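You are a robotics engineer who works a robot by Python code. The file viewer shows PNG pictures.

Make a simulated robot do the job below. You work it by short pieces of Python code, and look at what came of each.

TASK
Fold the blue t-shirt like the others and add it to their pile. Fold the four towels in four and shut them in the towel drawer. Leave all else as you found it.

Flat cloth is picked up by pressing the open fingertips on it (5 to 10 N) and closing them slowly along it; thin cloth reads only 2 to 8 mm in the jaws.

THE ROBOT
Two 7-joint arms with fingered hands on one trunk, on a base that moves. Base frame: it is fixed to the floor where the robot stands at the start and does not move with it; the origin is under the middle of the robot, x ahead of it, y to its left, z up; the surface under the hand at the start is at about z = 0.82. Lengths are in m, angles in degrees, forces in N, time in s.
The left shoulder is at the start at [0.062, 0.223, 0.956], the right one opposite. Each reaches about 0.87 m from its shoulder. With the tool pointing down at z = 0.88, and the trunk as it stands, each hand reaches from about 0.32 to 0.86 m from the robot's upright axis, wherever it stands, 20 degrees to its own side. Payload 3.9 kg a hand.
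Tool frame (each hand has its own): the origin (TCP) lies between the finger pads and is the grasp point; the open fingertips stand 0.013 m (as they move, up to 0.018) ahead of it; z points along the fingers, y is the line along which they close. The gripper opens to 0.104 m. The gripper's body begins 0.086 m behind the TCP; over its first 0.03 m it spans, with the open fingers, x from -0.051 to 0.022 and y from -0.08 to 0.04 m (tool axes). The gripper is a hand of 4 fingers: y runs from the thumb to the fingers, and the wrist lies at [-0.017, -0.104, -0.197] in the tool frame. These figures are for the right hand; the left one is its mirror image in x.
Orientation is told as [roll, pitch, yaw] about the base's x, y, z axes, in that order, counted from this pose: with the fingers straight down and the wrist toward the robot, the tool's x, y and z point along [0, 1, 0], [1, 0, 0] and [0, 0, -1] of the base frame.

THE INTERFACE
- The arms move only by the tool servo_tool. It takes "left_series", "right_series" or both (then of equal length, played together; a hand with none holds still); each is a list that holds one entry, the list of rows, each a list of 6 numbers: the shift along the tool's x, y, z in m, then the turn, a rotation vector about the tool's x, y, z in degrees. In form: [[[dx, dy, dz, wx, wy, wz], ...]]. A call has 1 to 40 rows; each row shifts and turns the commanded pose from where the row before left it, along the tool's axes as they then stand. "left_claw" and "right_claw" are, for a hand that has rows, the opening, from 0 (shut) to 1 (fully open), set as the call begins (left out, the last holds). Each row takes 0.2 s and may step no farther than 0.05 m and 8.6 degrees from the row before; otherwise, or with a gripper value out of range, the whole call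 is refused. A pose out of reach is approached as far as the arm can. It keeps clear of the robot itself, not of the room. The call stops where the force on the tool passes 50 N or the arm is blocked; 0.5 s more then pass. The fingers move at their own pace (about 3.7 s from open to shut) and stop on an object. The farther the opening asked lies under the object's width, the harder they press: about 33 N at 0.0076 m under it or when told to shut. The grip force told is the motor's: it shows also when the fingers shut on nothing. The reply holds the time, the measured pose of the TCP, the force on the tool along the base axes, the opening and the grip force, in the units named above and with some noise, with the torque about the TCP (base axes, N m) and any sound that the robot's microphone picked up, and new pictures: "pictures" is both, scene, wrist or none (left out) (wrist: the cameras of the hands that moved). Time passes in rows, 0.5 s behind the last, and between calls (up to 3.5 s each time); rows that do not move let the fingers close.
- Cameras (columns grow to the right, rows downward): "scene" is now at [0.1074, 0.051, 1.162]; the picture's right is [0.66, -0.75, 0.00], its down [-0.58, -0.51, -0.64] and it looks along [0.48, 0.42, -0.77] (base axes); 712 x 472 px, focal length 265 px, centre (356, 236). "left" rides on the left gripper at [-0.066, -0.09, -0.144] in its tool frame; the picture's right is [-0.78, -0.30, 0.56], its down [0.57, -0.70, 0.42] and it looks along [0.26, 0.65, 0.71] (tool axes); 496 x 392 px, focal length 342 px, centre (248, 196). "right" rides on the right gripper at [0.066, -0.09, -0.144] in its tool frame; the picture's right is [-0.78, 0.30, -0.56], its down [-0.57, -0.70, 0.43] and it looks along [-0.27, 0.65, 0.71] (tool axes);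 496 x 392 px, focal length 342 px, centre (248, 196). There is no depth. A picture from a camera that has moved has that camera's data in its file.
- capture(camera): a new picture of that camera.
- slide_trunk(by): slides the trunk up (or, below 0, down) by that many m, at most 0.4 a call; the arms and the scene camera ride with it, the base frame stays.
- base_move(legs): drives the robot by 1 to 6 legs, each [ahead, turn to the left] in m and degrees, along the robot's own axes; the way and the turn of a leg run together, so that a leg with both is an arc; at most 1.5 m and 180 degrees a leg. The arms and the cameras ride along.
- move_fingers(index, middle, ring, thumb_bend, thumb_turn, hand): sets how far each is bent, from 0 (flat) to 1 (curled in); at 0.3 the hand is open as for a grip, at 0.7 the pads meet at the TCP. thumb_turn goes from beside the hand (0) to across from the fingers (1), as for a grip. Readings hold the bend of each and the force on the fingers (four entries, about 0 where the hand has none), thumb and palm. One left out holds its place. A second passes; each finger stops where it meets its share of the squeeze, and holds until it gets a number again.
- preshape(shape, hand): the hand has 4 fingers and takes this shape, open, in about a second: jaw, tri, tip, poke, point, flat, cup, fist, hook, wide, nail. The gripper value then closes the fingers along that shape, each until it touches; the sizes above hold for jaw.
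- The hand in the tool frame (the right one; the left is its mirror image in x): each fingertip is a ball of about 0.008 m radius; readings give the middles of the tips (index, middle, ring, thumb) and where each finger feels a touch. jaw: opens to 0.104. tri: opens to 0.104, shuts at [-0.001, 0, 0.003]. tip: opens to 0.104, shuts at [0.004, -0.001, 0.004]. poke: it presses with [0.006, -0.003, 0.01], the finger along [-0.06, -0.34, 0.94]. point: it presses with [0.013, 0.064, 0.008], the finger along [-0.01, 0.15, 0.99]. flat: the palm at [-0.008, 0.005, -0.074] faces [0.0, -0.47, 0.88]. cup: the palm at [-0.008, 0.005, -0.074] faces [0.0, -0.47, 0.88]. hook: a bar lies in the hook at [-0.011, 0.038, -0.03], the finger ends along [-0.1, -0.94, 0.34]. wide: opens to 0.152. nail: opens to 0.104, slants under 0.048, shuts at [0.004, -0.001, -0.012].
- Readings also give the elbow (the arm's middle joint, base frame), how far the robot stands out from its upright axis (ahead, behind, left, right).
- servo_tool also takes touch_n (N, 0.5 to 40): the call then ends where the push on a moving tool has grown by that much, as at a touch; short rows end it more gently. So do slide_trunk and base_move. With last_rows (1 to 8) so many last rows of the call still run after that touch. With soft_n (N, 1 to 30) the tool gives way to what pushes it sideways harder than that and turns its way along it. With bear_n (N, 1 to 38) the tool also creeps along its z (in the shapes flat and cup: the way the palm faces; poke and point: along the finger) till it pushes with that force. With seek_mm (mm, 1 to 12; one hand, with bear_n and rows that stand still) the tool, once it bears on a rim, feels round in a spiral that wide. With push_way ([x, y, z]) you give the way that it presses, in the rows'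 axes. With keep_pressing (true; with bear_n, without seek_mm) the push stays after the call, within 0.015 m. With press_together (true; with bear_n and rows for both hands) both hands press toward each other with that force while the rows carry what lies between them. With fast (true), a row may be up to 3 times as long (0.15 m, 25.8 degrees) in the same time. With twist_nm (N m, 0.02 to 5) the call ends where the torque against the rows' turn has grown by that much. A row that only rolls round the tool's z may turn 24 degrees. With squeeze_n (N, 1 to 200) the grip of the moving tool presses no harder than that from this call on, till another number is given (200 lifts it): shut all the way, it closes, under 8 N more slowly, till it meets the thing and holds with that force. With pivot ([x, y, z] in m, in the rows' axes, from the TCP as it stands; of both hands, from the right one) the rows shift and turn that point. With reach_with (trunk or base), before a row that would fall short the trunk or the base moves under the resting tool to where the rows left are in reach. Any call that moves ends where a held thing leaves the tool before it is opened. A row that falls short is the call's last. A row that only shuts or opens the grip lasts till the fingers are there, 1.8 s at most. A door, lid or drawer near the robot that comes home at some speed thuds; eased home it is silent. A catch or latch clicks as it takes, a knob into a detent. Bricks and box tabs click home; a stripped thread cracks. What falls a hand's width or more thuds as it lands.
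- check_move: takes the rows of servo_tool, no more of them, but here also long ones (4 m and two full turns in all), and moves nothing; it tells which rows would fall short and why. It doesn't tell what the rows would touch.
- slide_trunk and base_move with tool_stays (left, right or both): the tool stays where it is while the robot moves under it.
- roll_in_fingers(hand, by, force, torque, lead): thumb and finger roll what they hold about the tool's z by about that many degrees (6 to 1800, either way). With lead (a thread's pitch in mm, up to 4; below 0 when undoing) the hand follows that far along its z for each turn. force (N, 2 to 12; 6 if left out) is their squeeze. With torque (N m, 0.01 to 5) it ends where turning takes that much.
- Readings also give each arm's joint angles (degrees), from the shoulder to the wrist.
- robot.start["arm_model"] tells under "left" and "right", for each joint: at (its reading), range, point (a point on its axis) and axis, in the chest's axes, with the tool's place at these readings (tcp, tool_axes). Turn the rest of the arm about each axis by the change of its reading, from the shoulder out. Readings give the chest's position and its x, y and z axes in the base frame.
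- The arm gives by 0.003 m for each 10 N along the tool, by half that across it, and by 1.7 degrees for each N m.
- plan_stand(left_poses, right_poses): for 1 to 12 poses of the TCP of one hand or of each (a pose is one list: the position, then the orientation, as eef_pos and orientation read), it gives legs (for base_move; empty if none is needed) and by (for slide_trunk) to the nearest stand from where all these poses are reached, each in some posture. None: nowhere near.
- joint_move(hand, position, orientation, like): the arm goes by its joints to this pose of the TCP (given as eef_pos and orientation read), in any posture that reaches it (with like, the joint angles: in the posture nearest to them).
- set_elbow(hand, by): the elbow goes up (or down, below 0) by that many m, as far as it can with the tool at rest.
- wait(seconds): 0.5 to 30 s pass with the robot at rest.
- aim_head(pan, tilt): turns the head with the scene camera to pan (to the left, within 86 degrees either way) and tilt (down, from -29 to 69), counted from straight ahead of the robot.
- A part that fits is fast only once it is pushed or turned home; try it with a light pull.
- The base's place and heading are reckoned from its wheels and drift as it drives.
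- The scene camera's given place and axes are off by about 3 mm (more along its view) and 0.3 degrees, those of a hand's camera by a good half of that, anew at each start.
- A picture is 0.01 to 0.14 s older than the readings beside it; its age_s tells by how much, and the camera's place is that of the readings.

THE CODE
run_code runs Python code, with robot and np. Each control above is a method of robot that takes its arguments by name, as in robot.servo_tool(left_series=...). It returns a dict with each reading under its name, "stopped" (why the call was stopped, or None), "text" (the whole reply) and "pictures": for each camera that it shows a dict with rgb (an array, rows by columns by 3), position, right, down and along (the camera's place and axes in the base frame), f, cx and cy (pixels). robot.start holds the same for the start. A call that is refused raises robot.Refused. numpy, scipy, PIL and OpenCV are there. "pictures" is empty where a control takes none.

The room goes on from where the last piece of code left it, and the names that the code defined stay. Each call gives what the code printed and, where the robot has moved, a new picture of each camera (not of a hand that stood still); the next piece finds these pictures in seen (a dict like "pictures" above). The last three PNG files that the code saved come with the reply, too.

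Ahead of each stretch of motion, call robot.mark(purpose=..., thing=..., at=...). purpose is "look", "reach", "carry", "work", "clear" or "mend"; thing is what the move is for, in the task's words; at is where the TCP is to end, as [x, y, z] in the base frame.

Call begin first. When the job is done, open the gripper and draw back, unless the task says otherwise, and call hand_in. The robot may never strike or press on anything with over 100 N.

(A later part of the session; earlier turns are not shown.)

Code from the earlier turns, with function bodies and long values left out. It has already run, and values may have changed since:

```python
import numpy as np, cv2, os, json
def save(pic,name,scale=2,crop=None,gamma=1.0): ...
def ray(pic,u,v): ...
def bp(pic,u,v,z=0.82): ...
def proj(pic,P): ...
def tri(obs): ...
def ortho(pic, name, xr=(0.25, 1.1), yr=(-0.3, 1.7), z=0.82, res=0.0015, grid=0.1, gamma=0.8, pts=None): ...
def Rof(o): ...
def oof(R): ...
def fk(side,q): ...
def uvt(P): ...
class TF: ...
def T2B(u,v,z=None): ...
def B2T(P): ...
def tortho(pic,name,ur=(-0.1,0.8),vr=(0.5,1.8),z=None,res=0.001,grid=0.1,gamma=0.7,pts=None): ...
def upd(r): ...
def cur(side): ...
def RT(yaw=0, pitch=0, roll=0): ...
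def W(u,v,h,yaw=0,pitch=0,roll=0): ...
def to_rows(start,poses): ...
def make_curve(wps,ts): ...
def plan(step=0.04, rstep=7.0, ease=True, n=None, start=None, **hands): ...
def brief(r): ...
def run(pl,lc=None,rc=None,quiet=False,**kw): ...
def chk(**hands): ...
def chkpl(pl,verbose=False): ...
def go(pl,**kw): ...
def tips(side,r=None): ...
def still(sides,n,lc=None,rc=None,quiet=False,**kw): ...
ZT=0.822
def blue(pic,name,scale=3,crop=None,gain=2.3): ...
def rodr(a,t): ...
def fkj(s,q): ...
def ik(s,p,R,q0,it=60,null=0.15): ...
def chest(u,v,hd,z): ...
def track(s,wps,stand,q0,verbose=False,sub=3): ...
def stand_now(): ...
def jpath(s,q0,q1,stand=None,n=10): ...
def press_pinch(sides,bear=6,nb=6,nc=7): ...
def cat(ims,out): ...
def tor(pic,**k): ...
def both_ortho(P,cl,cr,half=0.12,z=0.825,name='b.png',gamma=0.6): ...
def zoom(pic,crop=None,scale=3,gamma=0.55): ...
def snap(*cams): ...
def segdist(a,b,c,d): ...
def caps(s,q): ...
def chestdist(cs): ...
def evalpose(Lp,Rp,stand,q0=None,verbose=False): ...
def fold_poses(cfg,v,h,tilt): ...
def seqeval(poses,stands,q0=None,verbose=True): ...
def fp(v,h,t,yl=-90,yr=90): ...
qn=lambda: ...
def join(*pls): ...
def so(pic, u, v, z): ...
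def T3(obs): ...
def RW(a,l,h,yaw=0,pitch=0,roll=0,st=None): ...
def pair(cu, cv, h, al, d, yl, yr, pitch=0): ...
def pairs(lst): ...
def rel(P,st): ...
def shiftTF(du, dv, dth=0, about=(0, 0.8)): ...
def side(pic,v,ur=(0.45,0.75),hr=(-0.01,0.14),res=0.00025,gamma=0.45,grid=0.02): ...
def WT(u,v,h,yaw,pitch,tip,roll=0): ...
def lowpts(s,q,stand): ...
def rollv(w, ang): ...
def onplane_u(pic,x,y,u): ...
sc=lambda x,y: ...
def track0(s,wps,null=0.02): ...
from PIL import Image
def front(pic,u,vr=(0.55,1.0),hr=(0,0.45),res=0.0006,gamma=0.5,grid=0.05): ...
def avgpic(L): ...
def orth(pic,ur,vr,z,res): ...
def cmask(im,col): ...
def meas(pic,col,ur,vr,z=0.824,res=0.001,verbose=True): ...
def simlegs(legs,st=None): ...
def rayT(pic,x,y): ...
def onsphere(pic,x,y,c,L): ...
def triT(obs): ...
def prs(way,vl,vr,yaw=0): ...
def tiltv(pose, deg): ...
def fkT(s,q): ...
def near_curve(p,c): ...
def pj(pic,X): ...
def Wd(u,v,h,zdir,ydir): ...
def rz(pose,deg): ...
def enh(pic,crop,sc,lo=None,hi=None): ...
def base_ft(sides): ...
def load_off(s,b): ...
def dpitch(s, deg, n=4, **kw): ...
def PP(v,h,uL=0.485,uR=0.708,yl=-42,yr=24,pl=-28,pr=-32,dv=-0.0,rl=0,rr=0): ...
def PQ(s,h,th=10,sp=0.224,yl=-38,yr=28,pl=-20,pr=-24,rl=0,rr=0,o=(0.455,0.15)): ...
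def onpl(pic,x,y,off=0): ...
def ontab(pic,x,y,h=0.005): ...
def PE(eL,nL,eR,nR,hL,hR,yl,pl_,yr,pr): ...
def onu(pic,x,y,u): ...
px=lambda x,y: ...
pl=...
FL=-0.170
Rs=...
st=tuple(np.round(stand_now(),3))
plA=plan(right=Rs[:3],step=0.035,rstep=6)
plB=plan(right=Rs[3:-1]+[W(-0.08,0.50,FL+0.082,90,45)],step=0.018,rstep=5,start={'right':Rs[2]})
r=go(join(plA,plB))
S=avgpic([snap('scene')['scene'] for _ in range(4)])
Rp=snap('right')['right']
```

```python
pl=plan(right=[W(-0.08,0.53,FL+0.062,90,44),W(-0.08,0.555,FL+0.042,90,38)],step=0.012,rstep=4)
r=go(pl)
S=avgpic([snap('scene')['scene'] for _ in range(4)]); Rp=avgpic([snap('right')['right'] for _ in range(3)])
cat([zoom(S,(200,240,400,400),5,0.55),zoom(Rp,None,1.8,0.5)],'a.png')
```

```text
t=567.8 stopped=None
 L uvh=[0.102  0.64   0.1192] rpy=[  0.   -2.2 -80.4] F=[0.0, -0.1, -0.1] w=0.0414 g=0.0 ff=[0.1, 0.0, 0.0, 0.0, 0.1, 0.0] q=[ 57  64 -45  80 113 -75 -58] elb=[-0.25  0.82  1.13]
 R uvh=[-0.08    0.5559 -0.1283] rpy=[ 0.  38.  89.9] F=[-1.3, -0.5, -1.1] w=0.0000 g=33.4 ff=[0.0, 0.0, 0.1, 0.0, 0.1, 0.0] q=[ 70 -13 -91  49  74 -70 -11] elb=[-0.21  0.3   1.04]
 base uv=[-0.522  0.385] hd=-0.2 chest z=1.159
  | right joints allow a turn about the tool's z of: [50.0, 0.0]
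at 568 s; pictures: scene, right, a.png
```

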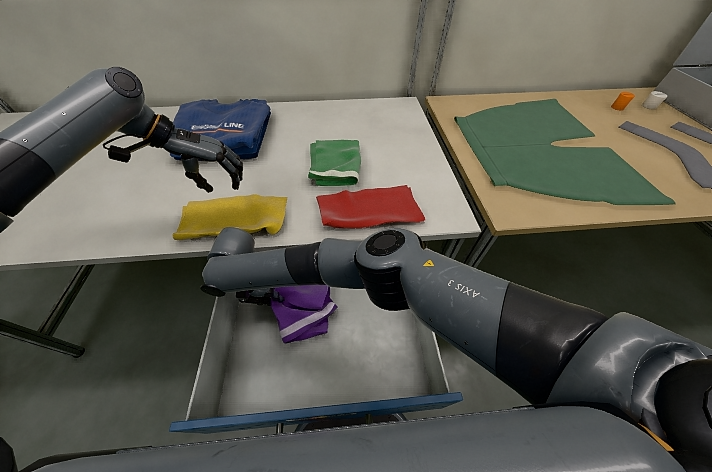

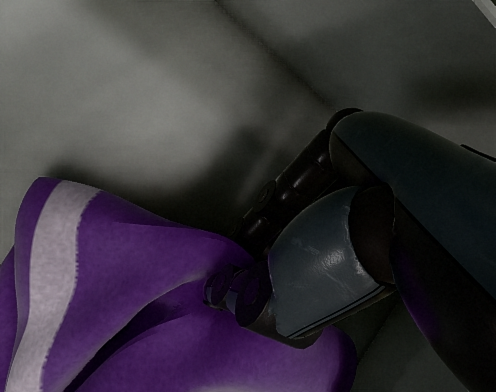

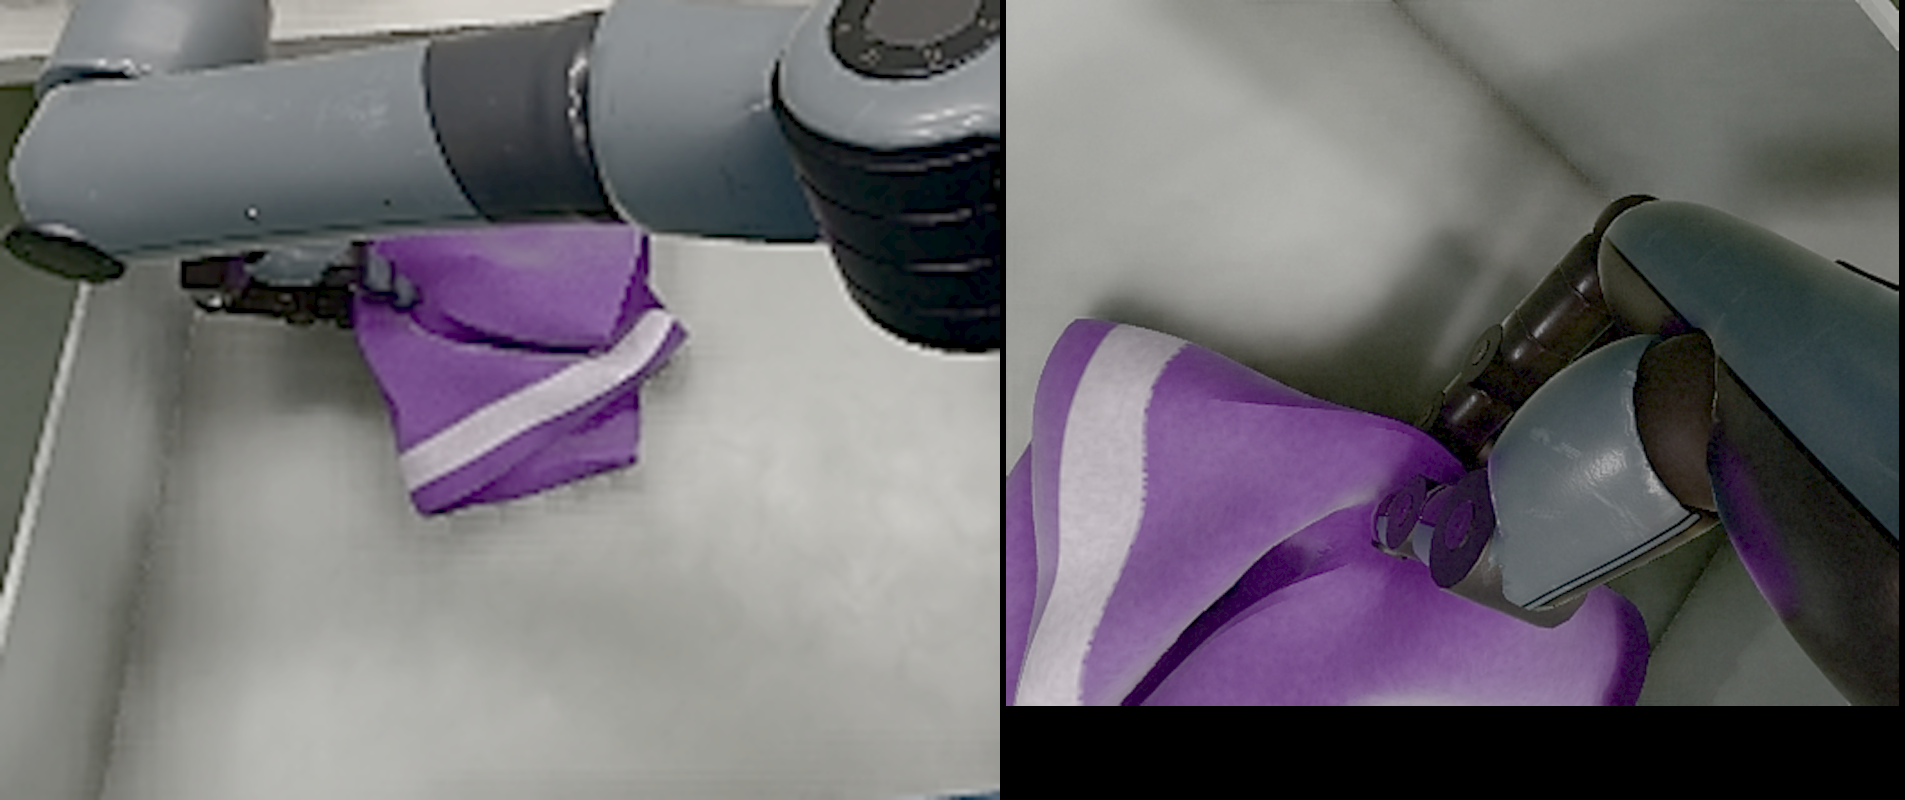

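```python
pl=plan(right=[W(-0.08,0.57,FL+0.033,90,24)],step=0.012,rstep=5)
r=go(pl,quiet=True)
robot.mark(purpose='clear',thing='purple towel',at=list(map(float,W(-0.10,0.50,FL+0.13)[0])))
r=still(['right'],6,rc=0.38)
Rp=avgpic([snap('right')['right'] for _ in range(3)]); S=avgpic([snap('scene')['scene'] for _ in range(4)])
cat([zoom(S,(200,240,400,400),5,0.55),zoom(Rp,None,1.8,0.5)],'a.png')
```

```text
t=571.4 stopped=None
 L uvh=[0.102  0.6399 0.1193] rpy=[  0.   -2.2 -80.4] F=[-0.2, -0.2, -0.2] w=0.0414 g=0.1 ff=[0.1, 0.0, 0.1, 0.0, 0.1, 0.1] q=[ 57  64 -45  80 113 -75 -58] elb=[-0.25  0.82  1.13]
 R uvh=[-0.08    0.5694 -0.1371] rpy=[ 0.1 23.9 89.9] F=[-0.9, -0.5, -0.3] w=0.0399 g=0.1 ff=[0.0, 0.1, 0.0, 0.0, 0.1, 0.0] q=[ 68  -2 -91  63  73 -56  -8] elb=[-0.19  0.25  1.04]
 base uv=[-0.522  0.385] hd=-0.2 chest z=1.160
  | right joints allow a turn about the tool's z of: [80.0, -20.0]
at 571 s; pictures: scene, right, a.png
```

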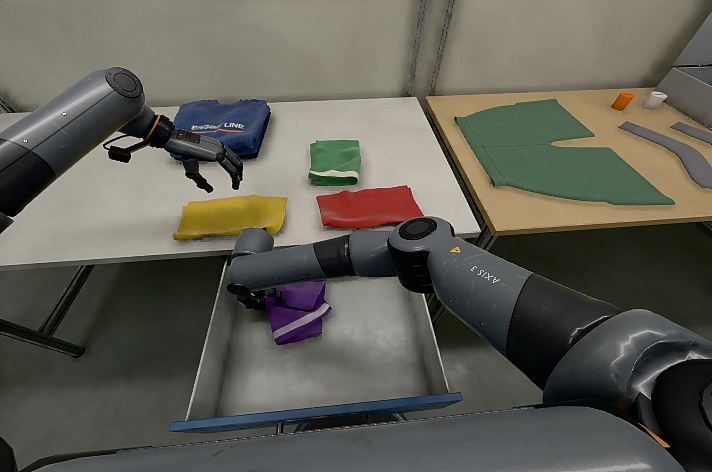

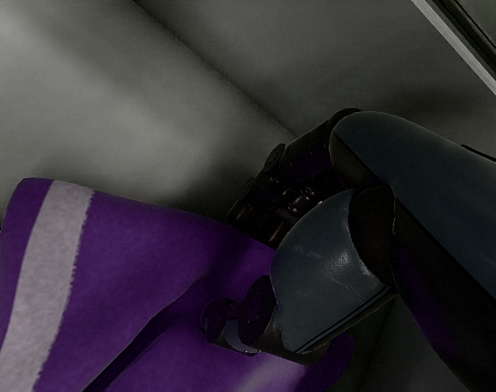

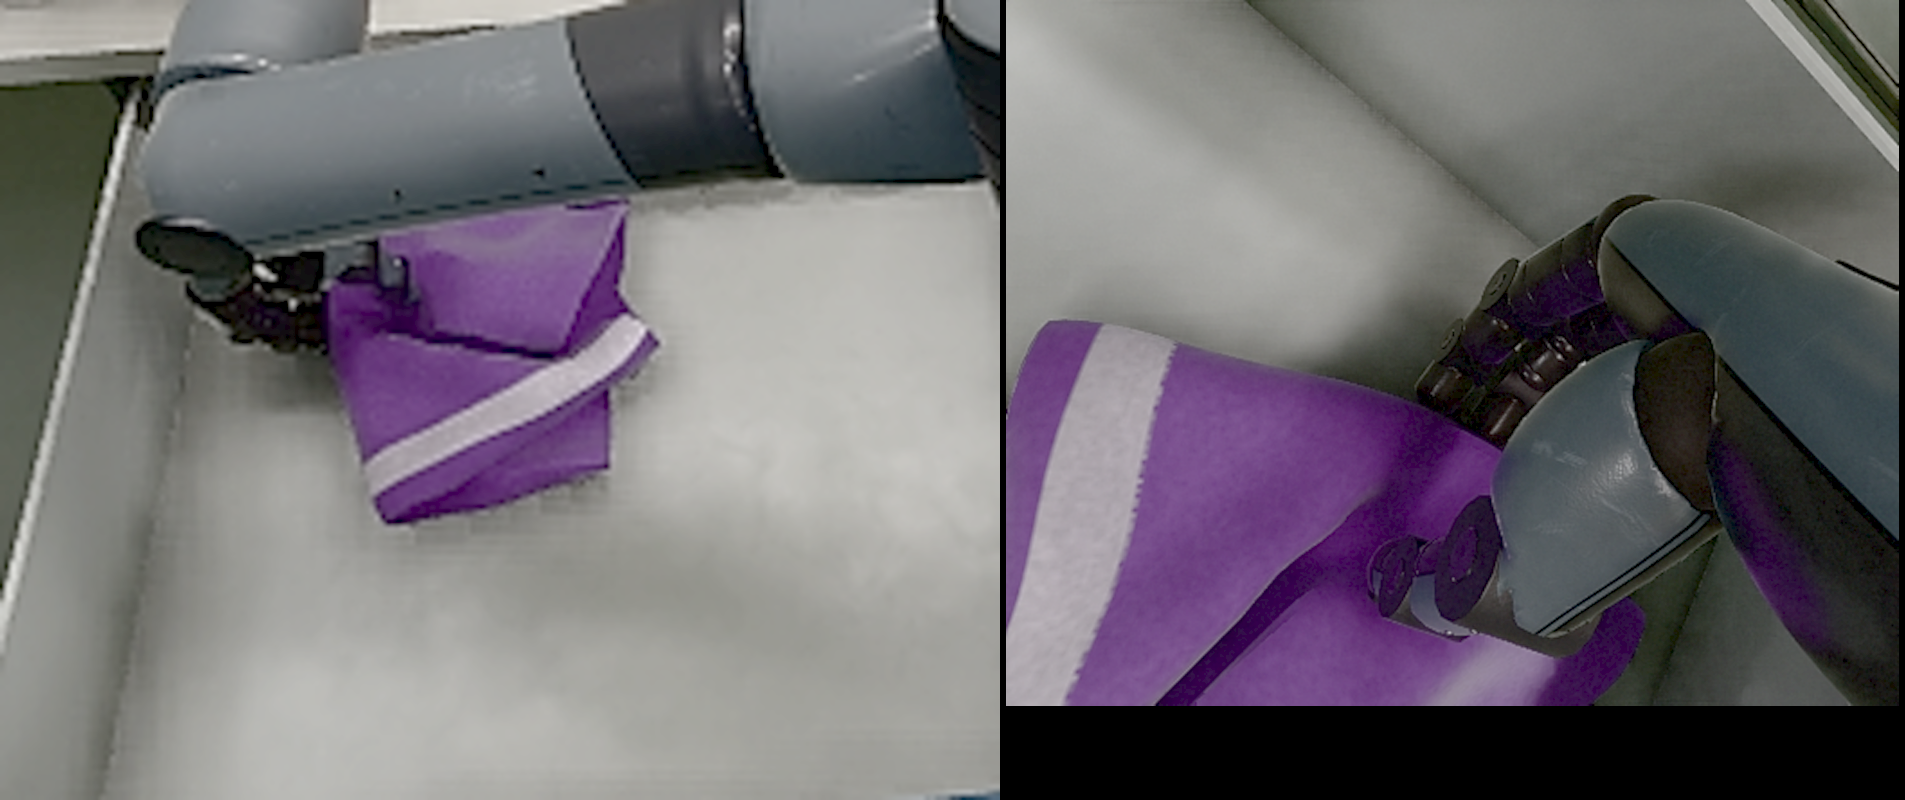

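```python
Rs=[W(-0.08,0.582,FL+0.048,90,18),W(-0.082,0.575,FL+0.095,88,10),W(-0.10,0.47,FL+0.135,72,2),W(-0.115,0.345,FL+0.115,58,0)]
robot.mark(purpose='mend',thing='purple towel',at=list(map(float,Rs[-1][0])))
pl=plan(right=Rs,step=0.028,rstep=6)
r=go(pl)
Rp=avgpic([snap('right')['right'] for _ in range(5)]); S=avgpic([snap('scene')['scene'] for _ in range(6)])
cat([zoom(S,(240,245,370,365),7,0.5),zoom(Rp,(0,0,330,330),2.6,0.45)],'a.png')
cat([tor(S,ur=(-0.25,0.1),vr=(0.33,0.68),z=ZT+FL+0.015,grid=0.05,res=0.0005,gamma=0.5),tor(Rp,ur=(-0.25,0.1),vr=(0.33,0.68),z=ZT+FL+0.015,grid=0.05,res=0.0005,gamma=0.45)],'b.png')
```

```text
t=574.6 stopped=None
 L uvh=[0.1019 0.6395 0.1194] rpy=[  0.   -2.2 -80.4] F=[-0.3, -0.5, 0.0] w=0.0414 g=0.0 ff=[0.0, 0.0, 0.1, 0.0, 0.0, 0.0] q=[ 57  64 -45  80 113 -75 -58] elb=[-0.25  0.82  1.13]
 R uvh=[-0.1155  0.3448 -0.0549] rpy=[ 0.2  0.1 58.1] F=[-1.1, -0.3, -0.2] w=0.0399 g=0.1 ff=[0.0, 0.0, 0.0, 0.0, 0.1, 0.1] q=[ 40  62 -79 129  30 -41  33] elb=[-0.29 -0.06  1.05]
 base uv=[-0.522  0.385] hd=-0.2 chest z=1.159
  | right joints allow a turn about the tool's z of: [100.0, -220.0]
at 575 s; pictures: scene, right, a.png, b.png
```

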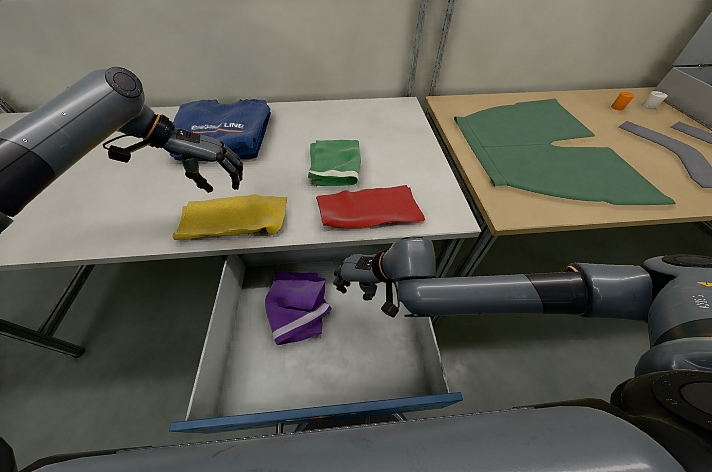

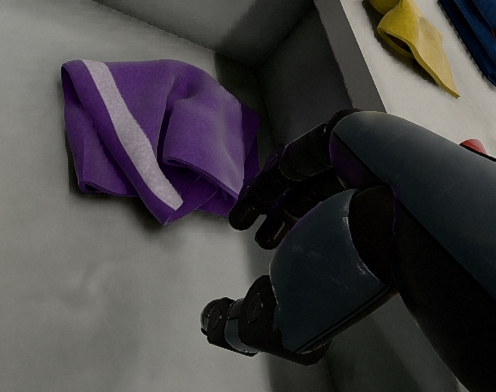

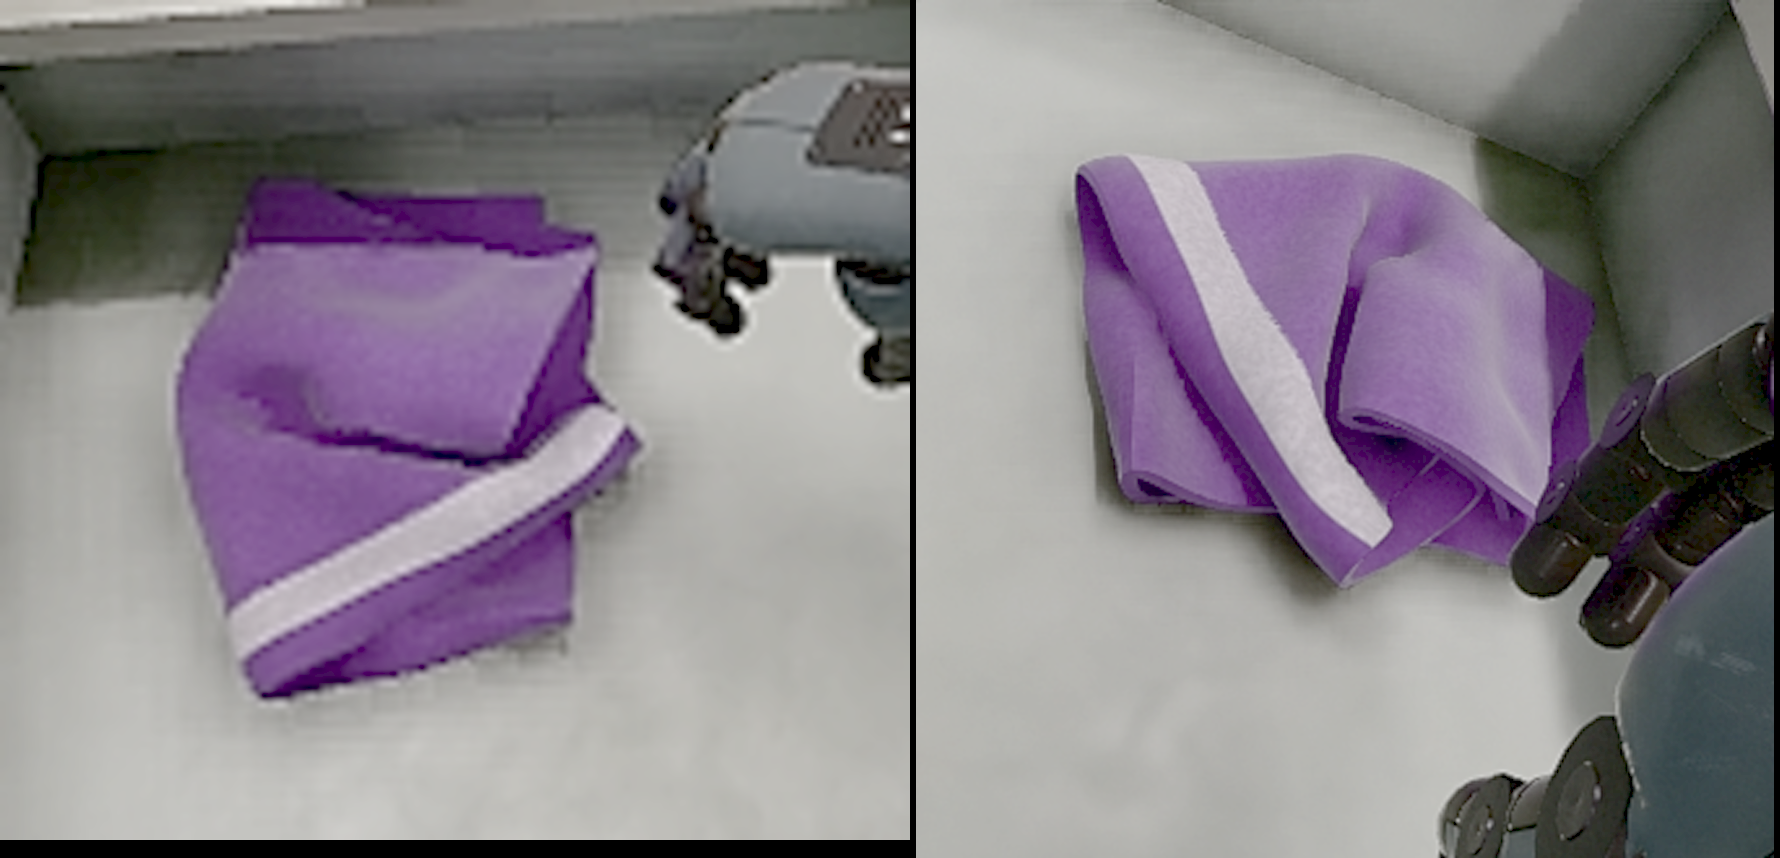

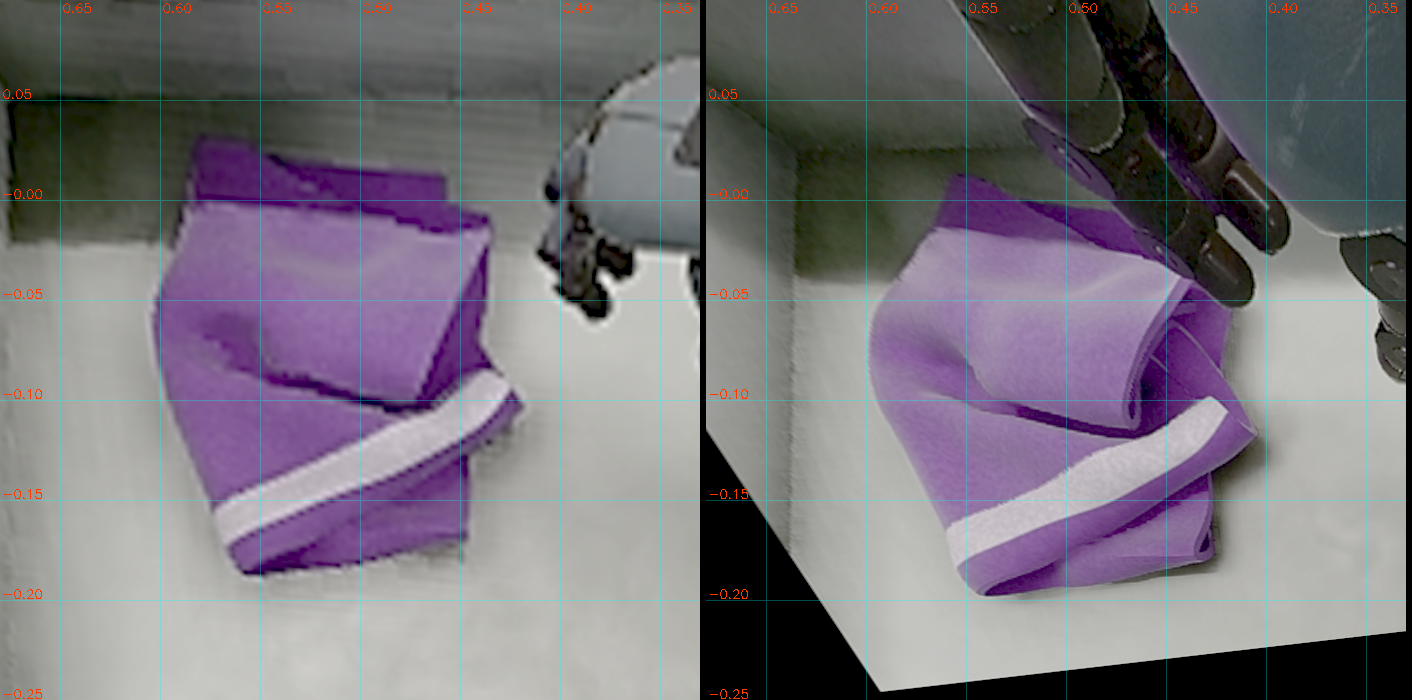

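```python
Image.fromarray(zoom(Rp,(60,110,260,250),7,0.42)).save('a.png')
sp=lambda x,y:(240+x/7,245+y/7); rp=lambda x,y:((x-916)/2.6,y/2.6)
pts=dict(tip=((641,446),(1346,588)),stripe_near=((625,426),(1372,546)),stripe_far=((601,405),(1391,526)),bottom_corner=((570,622),(1132,501)),pleat=((506,457),(1340,415)),floor_corner=((42,156),(1586,177)),ridge_near=((262,693),(1078,178)))
for k,(a_,b_) in pts.items():
    X,e_=triT([(S,*sp(*a_)),(Rp,*rp(*b_))]); print(k,X,'above floor',round(X[2]-FL,4),e_)
print([ (pj(S,t-[0,0,ZT])).round(1) for t in tips('right')]); print([sp(*q) for q in [(727,318),(690,300),(885,365)]])
```

```text
tip [-0.0936  0.4211 -0.1924] above floor -0.0224 [0.0056, 0.0056]
stripe_near [-0.0949  0.426  -0.1666] above floor 0.0034 [0.005, 0.005]
stripe_far [-0.0847  0.4359 -0.1696] above floor 0.0004 [0.0059, 0.0059]
bottom_corner [-0.1643  0.4482 -0.1912] above floor -0.0212 [0.007, 0.007]
pleat [-0.1064  0.4722 -0.1601] above floor 0.0099 [0.0048, 0.0048]
floor_corner [ 0.0719  0.6932 -0.1945] above floor -0.0245 [0.0047, 0.0047]
ridge_near [-0.1882  0.5596 -0.1711] above floor -0.0011 [0.0081, 0.0081]
[array([347.2, 293.9]), array([351. , 287.1]), array([354.9, 279.7]), array([370. , 300.1])]
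[(343.8571428571429, 290.42857142857144), (338.57142857142856, 287.85714285714283), (366.42857142857144, 297.14285714285717)]
at 575 s; pictures: a.png
```

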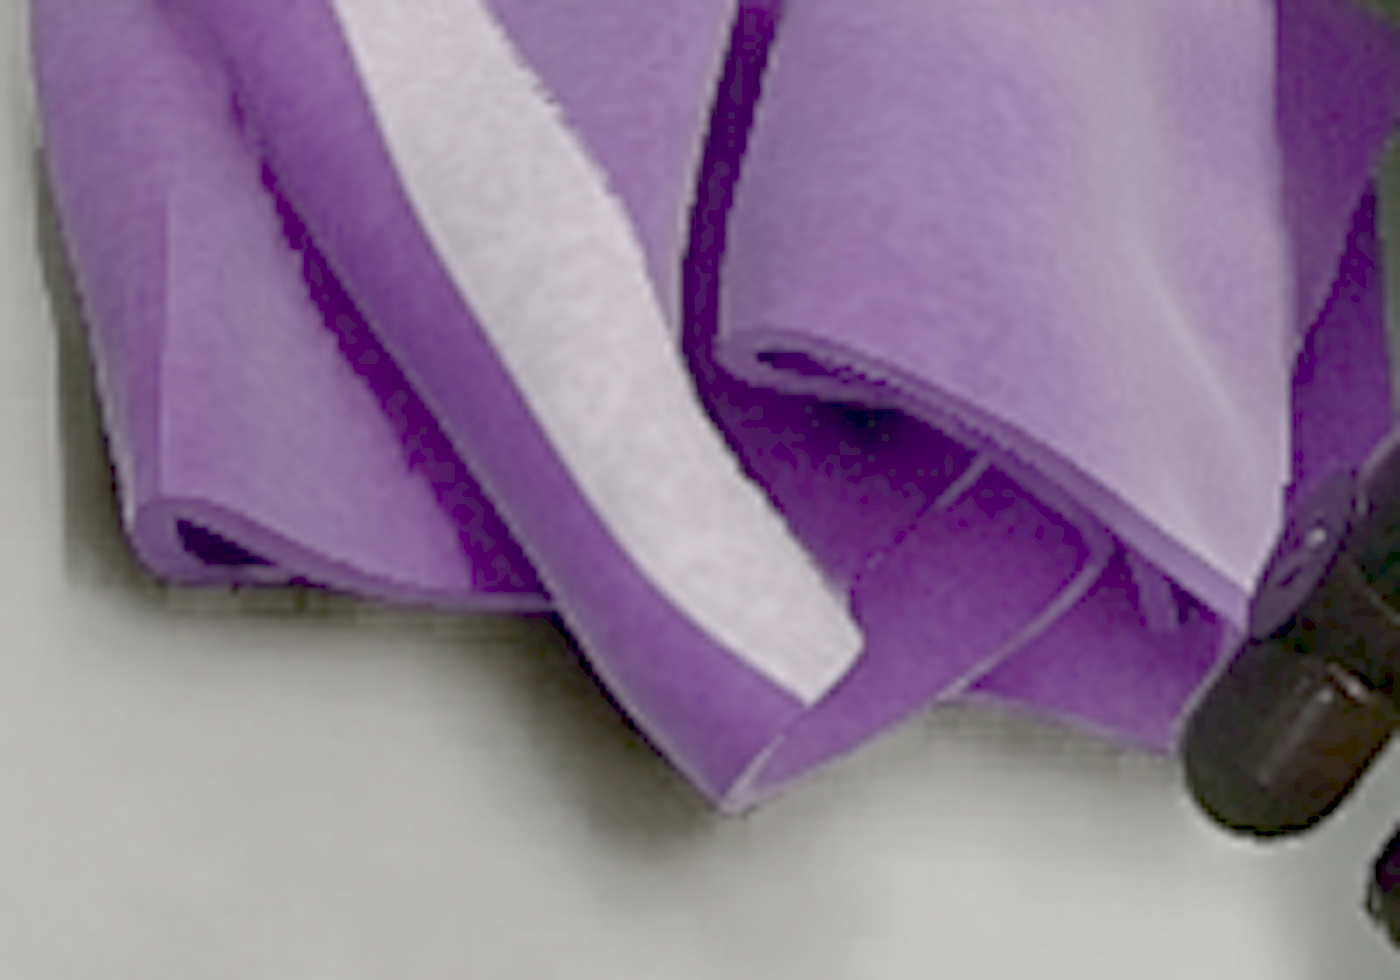

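```python
for k,(a_,b_) in pts.items():
    x,y=sp(*a_)
    X,e_=triT([(S,x+3.3,y+2.8),(Rp,*rp(*b_))]); print(k,X,'above floor',round(X[2]-FL,4),e_)
zp=lambda x,y:(60+x/7,110+y/7)
for nm,q,h in [('tip',(730,812),0.006),('inner edge',(960,685),0.012),('inner edge2',(1100,550),0.016),('stripe far end',(865,642),0.028),('stripe near end',(810,705),0.028),('stripe far 3cm',(740,450),0.028),('tube near side',(560,610),0.018),('bottom edge',(550,610),0.004),('bottom edge2',(960,695),0.004),('bottom corner',(160,585),0.004),('pleat front',(715,350),0.035)]:
    print(nm,ontab(Rp,*zp(*q),FL+h))
```

```text
tip [-0.1077  0.4109 -0.1697] above floor 0.0003 [0.0015, 0.0015]
stripe_near [-0.1084  0.4158 -0.1464] above floor 0.0236 [0.0013, 0.0013]
stripe_far [-0.0987  0.4252 -0.1496] above floor 0.0204 [0.0022, 0.0022]
bottom_corner [-0.1708  0.4404 -0.181 ] above floor -0.011 [0.0019, 0.0019]
pleat [-0.1169  0.4615 -0.1457] above floor 0.0243 [0.0009, 0.0009]
floor_corner [ 0.0558  0.6754 -0.1821] above floor -0.0121 [0.0019, 0.0019]
ridge_near [-0.1931  0.5508 -0.165 ] above floor 0.005 [0.0034, 0.0034]
tip [-0.1126  0.4084 -0.164 ]
inner edge [-0.0835  0.4254 -0.158 ]
inner edge2 [-0.0625  0.4457 -0.154 ]
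stripe far end [-0.1041  0.4217 -0.142 ]
stripe near end [-0.1116  0.4129 -0.142 ]
stripe far 3cm [-0.118  0.445 -0.142]
tube near side [-0.1364  0.4265 -0.152 ]
bottom edge [-0.1328  0.4335 -0.166 ]
bottom edge2 [-0.0792  0.4279 -0.166 ]
bottom corner [-0.1753  0.4311 -0.166 ]
pleat front [-0.1233  0.4535 -0.135 ]
at 575 s; pictures: none, as the robot has not moved
```

```python
FL=-0.179
Rg=W(-0.111,0.4275,FL+0.021,15,-2)
robot.mark(purpose='mend',thing='purple towel',at=list(map(float,Rg[0])))
pl=plan(right=[W(-0.111,0.40,FL+0.085,30,-1),W(-0.111,0.423,FL+0.052,17,-2),Rg],step=0.02,rstep=6)
r=go(pl,rc=0.36)
print(np.round(tips('right')-[0,0,ZT+FL],4))
Rp=avgpic([snap('right')['right'] for _ in range(4)]); S=avgpic([snap('scene')['scene'] for _ in range(4)])
cat([zoom(S,(240,245,370,365),7,0.5),zoom(Rp,(60,100,340,380),3,0.42)],'a.png')
```

```text
t=577.0 stopped=None
 L uvh=[0.1019 0.6398 0.1194] rpy=[  0.   -2.2 -80.4] F=[-0.3, -0.3, 0.3] w=0.0414 g=0.0 ff=[0.0, 0.0, 0.0, 0.1, 0.0, 0.0] q=[ 57  64 -45  80 113 -75 -58] elb=[-0.25  0.82  1.13]
 R uvh=[-0.1096  0.4267 -0.1578] rpy=[ 0.  -2.  14.8] F=[-1.1, -0.4, 0.4] w=0.0381 g=0.0 ff=[0.1, 0.0, 0.0, 0.0, 0.0, 0.0] q=[ 22  27 -78 101 -12 -66  77] elb=[-0.33  0.06  0.91]
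 base uv=[-0.522  0.385] hd=-0.2 chest z=1.159
  | right joints allow a turn about the tool's z of: [70.0, -210.0]
[[-0.0873  0.4421  0.0178]
 [-0.0807  0.4235  0.0183]
 [-0.0745  0.4023  0.0215]
 [-0.1361  0.4195  0.0176]]
at 577 s; pictures: scene, right, a.png
```

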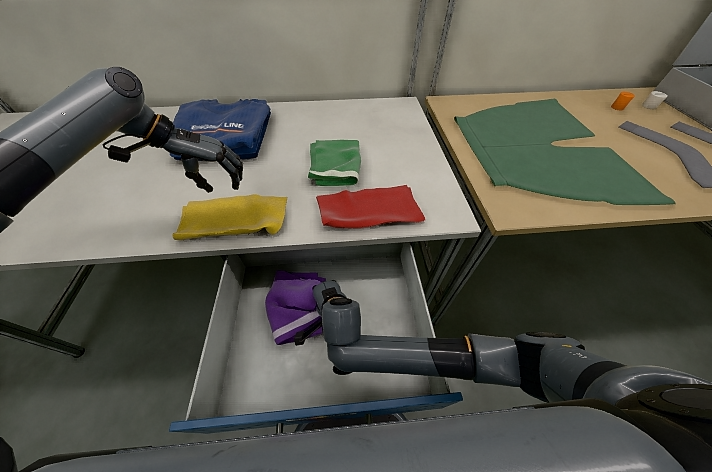

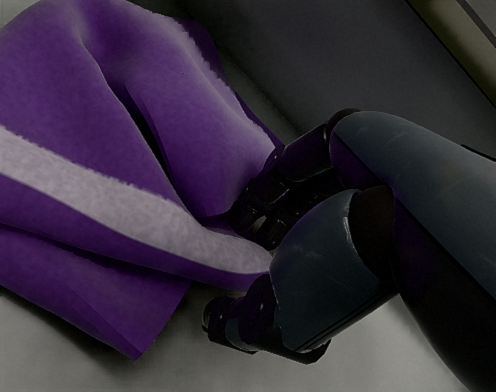

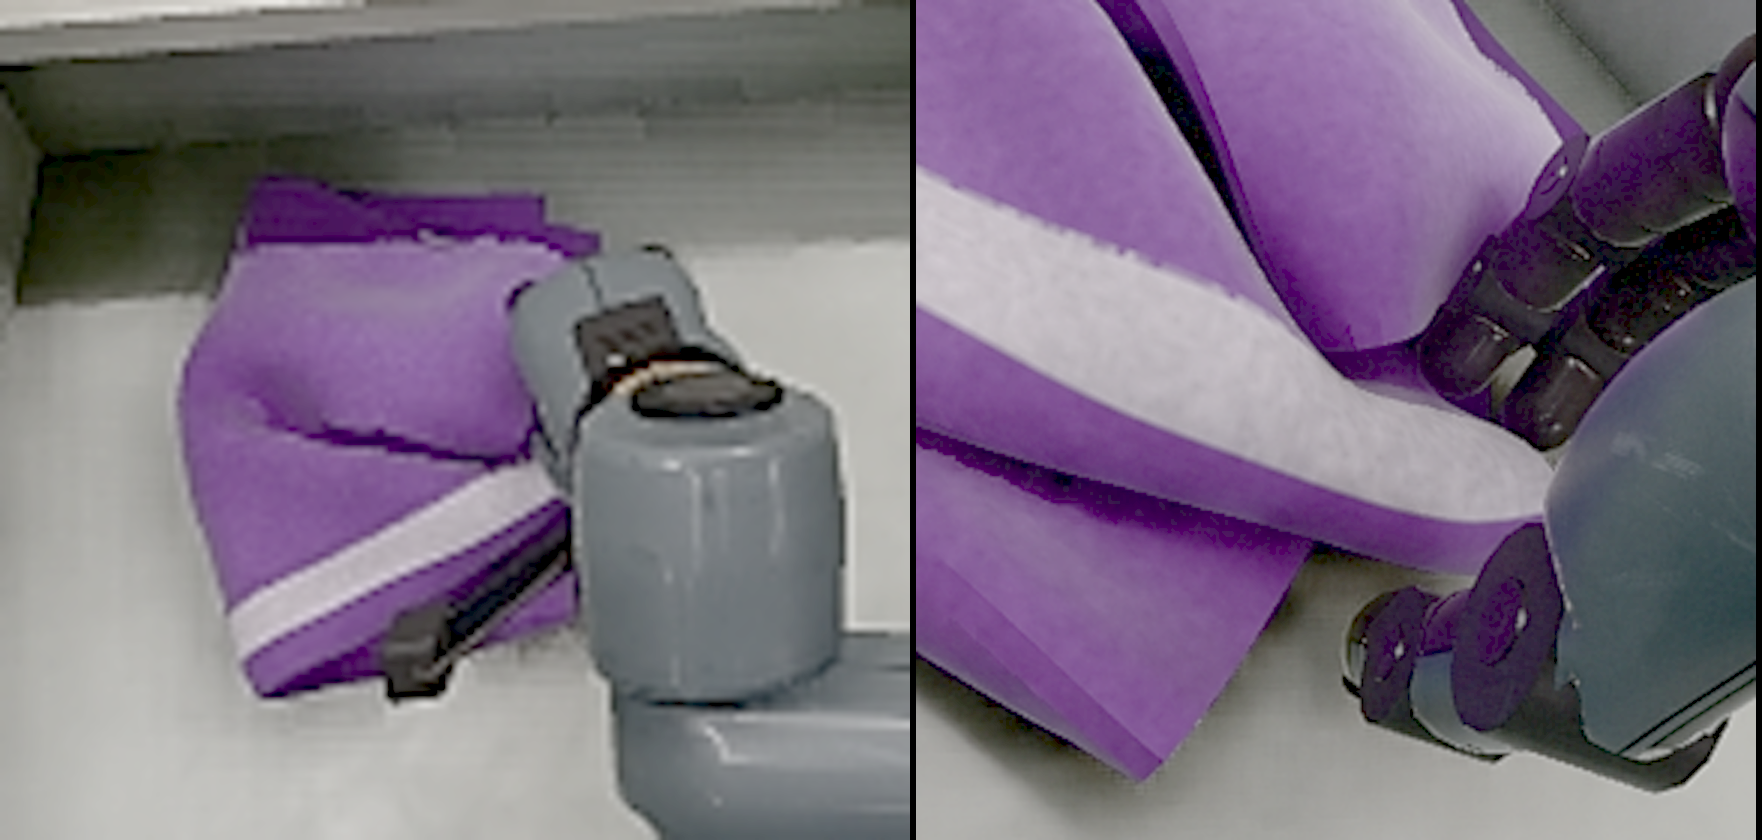

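```python
pl=plan(right=[W(-0.1105,0.4275,FL+0.018,15,-2)],n=2,ease=False)
pl=join(pl,{'right':[pl['right'][-1]]*7})
r=go(pl,rc=0)
print(r['right_fingertips'])
Rp=avgpic([snap('right')['right'] for _ in range(4)])
cat([zoom(Rp,(60,100,340,380),3,0.42)],'a.png')
```

```text
t=579.3 stopped=None
 L uvh=[0.1015 0.6398 0.1196] rpy=[  0.   -2.2 -80.4] F=[0.0, -0.7, 0.0] w=0.0414 g=0.0 ff=[0.1, 0.0, 0.1, 0.0, 0.0, 0.0] q=[ 57  64 -45  80 113 -75 -58] elb=[-0.25  0.82  1.13]
 R uvh=[-0.1121  0.4288 -0.1601] rpy=[ 0.1 -2.  14.9] F=[-3.1, 0.2, 3.8] w=0.0000 g=33.1 ff=[0.0, 0.0, 0.0, 0.0, 0.0, 0.0] q=[ 22  27 -79 101 -13 -65  78] elb=[-0.33  0.06  0.91]
 base uv=[-0.522  0.385] hd=-0.2 chest z=1.159
  | right joints allow a turn about the tool's z of: [70.0, -210.0]
[[0.0067, 0.0073, 0.0051], [-0.0109, 0.0055, 0.0056], [-0.029, -0.0006, 0.0001], [-0.001, -0.0105, 0.0038]]
at 579 s; pictures: scene, right, a.png
```

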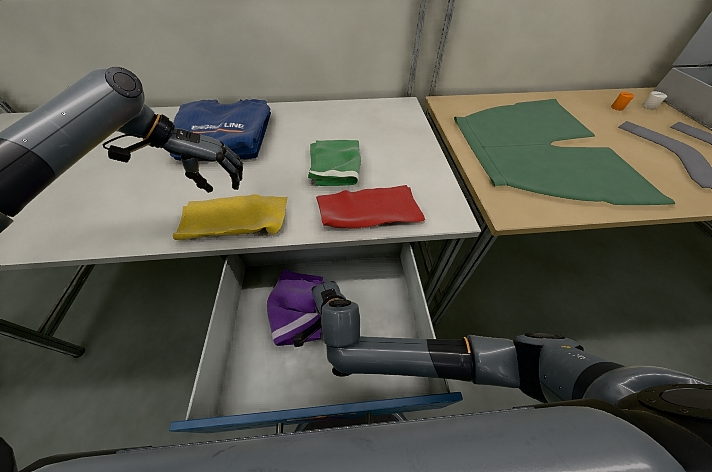

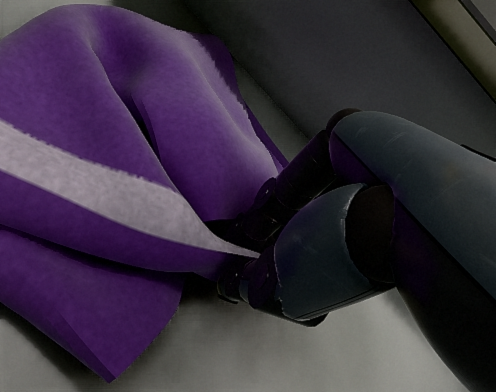

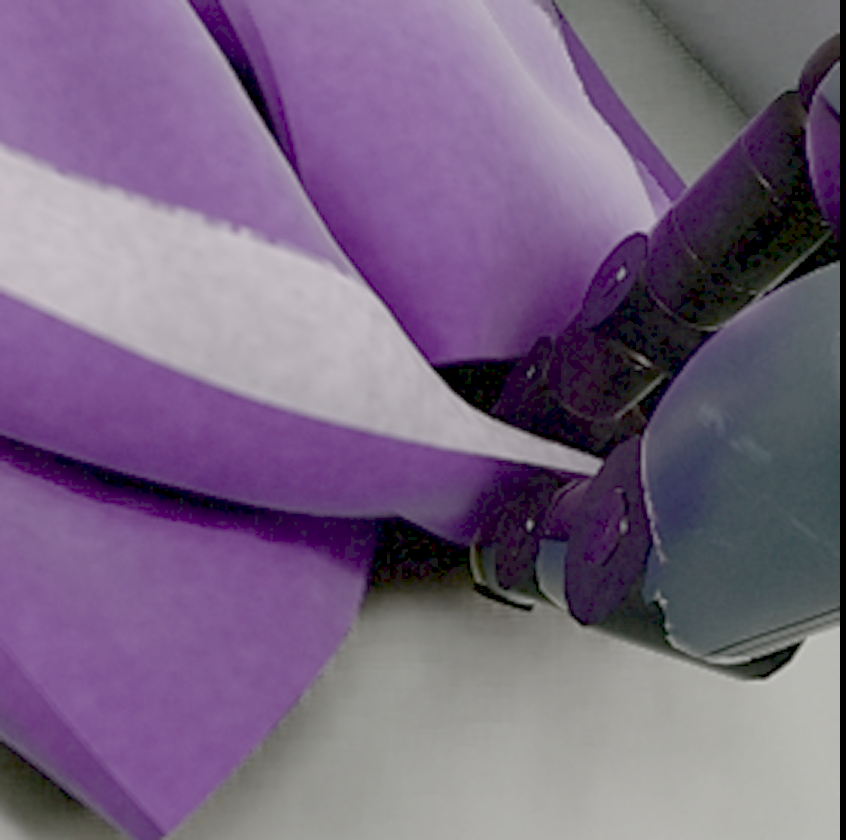

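```python
pl=plan(right=[W(-0.117,0.429,FL+0.04,14,-2),W(-0.15,0.432,FL+0.045,5,-2)],step=0.01,rstep=4)
r=go(pl)
print(r['right_fingertips'])
Rp=avgpic([snap('right')['right'] for _ in range(4)]); S=avgpic([snap('scene')['scene'] for _ in range(4)])
cat([zoom(S,(240,245,370,365),7,0.5),zoom(Rp,None,2.1,0.42)],'a.png')
```

```text
t=582.0 stopped=None
 L uvh=[0.1019 0.6398 0.1192] rpy=[  0.   -2.2 -80.4] F=[-0.2, -0.3, -0.4] w=0.0414 g=0.1 ff=[0.1, 0.1, 0.0, 0.1, 0.0, 0.0] q=[ 57  64 -45  80 113 -75 -58] elb=[-0.25  0.82  1.13]
 R uvh=[-0.149   0.4313 -0.1351] rpy=[-0.3 -2.2  5.3] F=[-0.8, -0.5, -0.6] w=0.0000 g=33.1 ff=[0.0, 0.0, 0.0, 0.0, 0.1, 0.0] q=[ 17  24 -80 106 -19 -79  84] elb=[-0.36  0.07  0.9 ]
 base uv=[-0.522  0.385] hd=-0.2 chest z=1.160
  | right joints allow a turn about the tool's z of: [60.0, -110.0]
[[0.0067, 0.0064, 0.0053], [-0.0109, 0.0055, 0.0056], [-0.029, -0.0006, 0.0001], [-0.0042, -0.0086, 0.0032]]
at 582 s; pictures: scene, right, a.png
```

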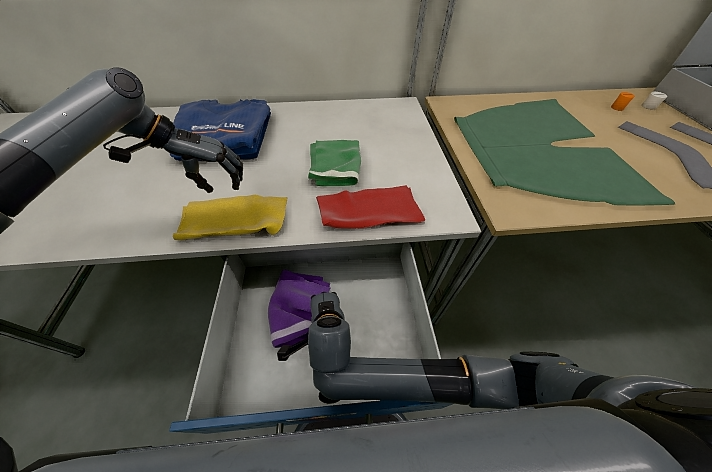

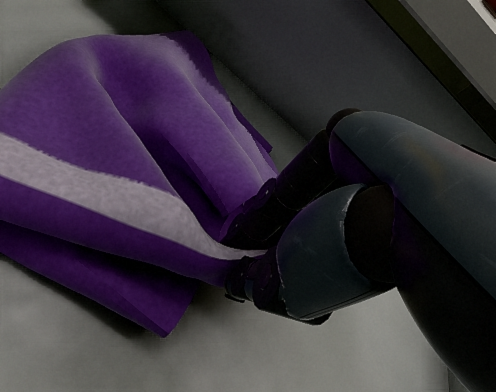

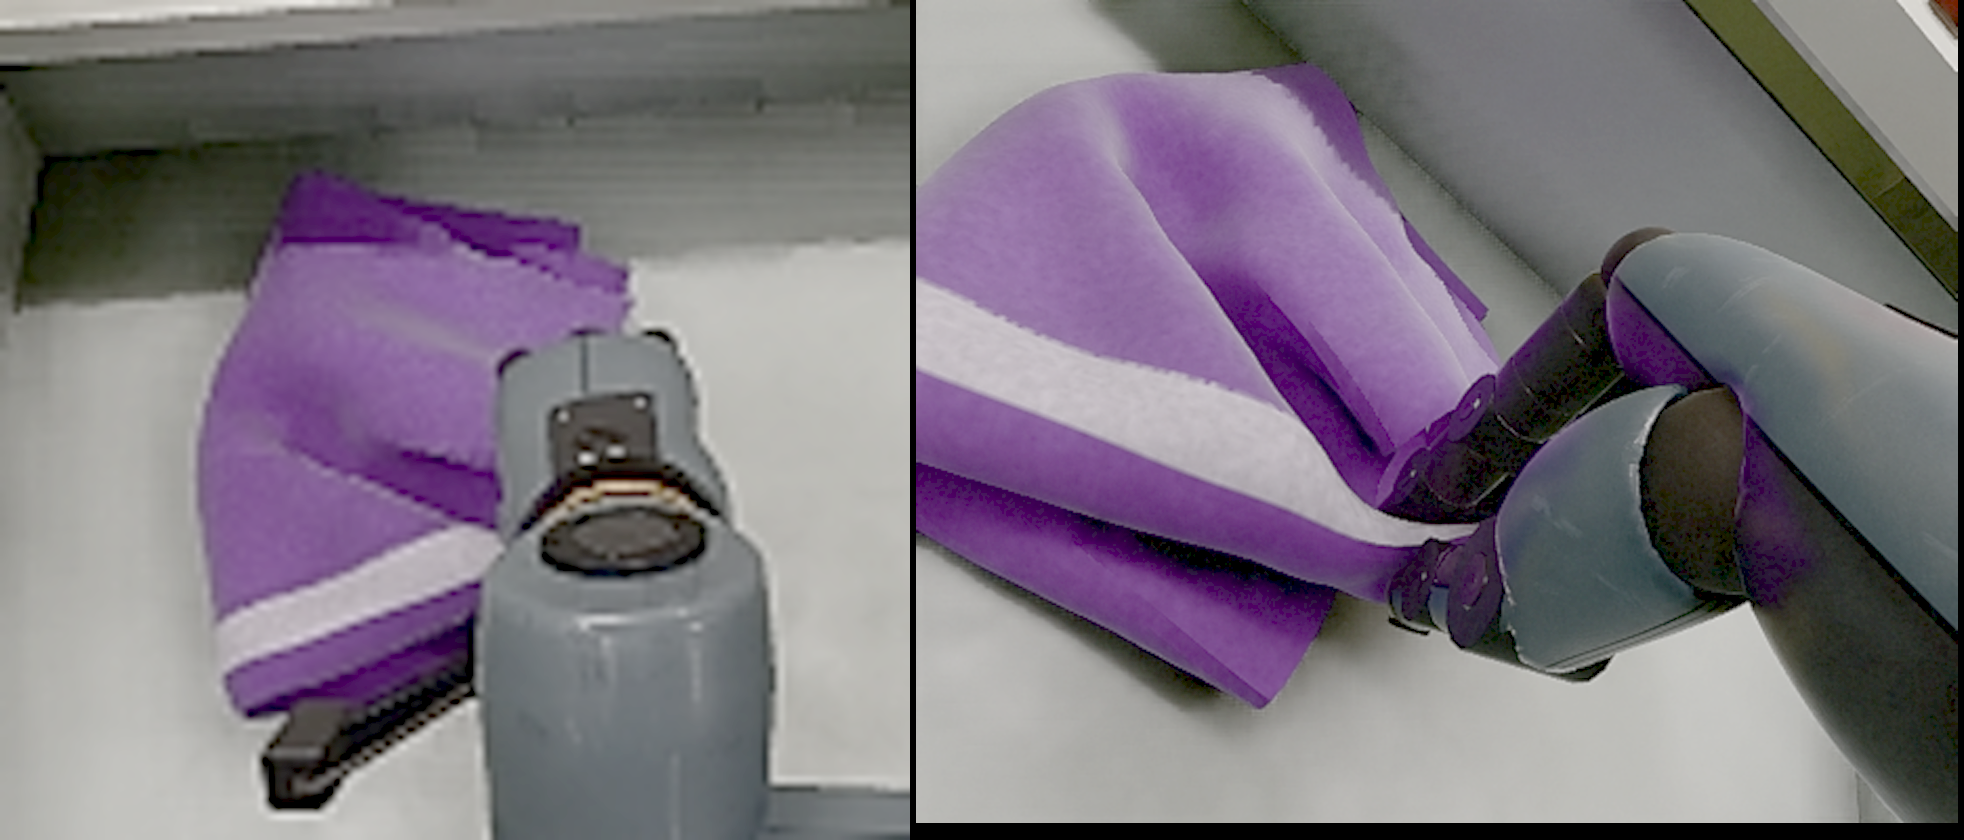

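```python
pl=plan(right=[W(-0.158,0.44,FL+0.075,2,-4),W(-0.175,0.455,FL+0.105,-3,-6)],step=0.012,rstep=4)
r=go(pl)
print(r['right_fingertips'])
Rp=avgpic([snap('right')['right'] for _ in range(4)]); S=avgpic([snap('scene')['scene'] for _ in range(4)])
cat([zoom(S,(240,245,370,365),7,0.5),zoom(Rp,None,2.1,0.42)],'a.png')
```

```text
t=584.0 stopped=None
 L uvh=[0.102  0.64   0.1193] rpy=[  0.   -2.2 -80.4] F=[-0.1, -0.4, 0.0] w=0.0414 g=0.0 ff=[0.0, 0.0, 0.1, 0.0, 0.0, 0.1] q=[ 57  64 -45  80 113 -75 -58] elb=[-0.25  0.82  1.13]
 R uvh=[-0.1748  0.4552 -0.0736] rpy=[ 0.3 -6.1 -3.4] F=[-0.8, -0.2, -0.6] w=0.0000 g=32.7 ff=[0.1, 0.1, 0.0, 0.1, 0.1, 0.0] q=[ 15  17 -81 111 -26 -94  87] elb=[-0.37  0.11  0.88]
 base uv=[-0.522  0.385] hd=-0.2 chest z=1.160
  | right joints allow a turn about the tool's z of: [40.0, -120.0]
[[0.0067, 0.0064, 0.0053], [-0.0109, 0.0055, 0.0056], [-0.029, -0.0006, 0.0001], [-0.005, -0.0072, 0.0029]]
at 584 s; pictures: scene, right, a.png
```

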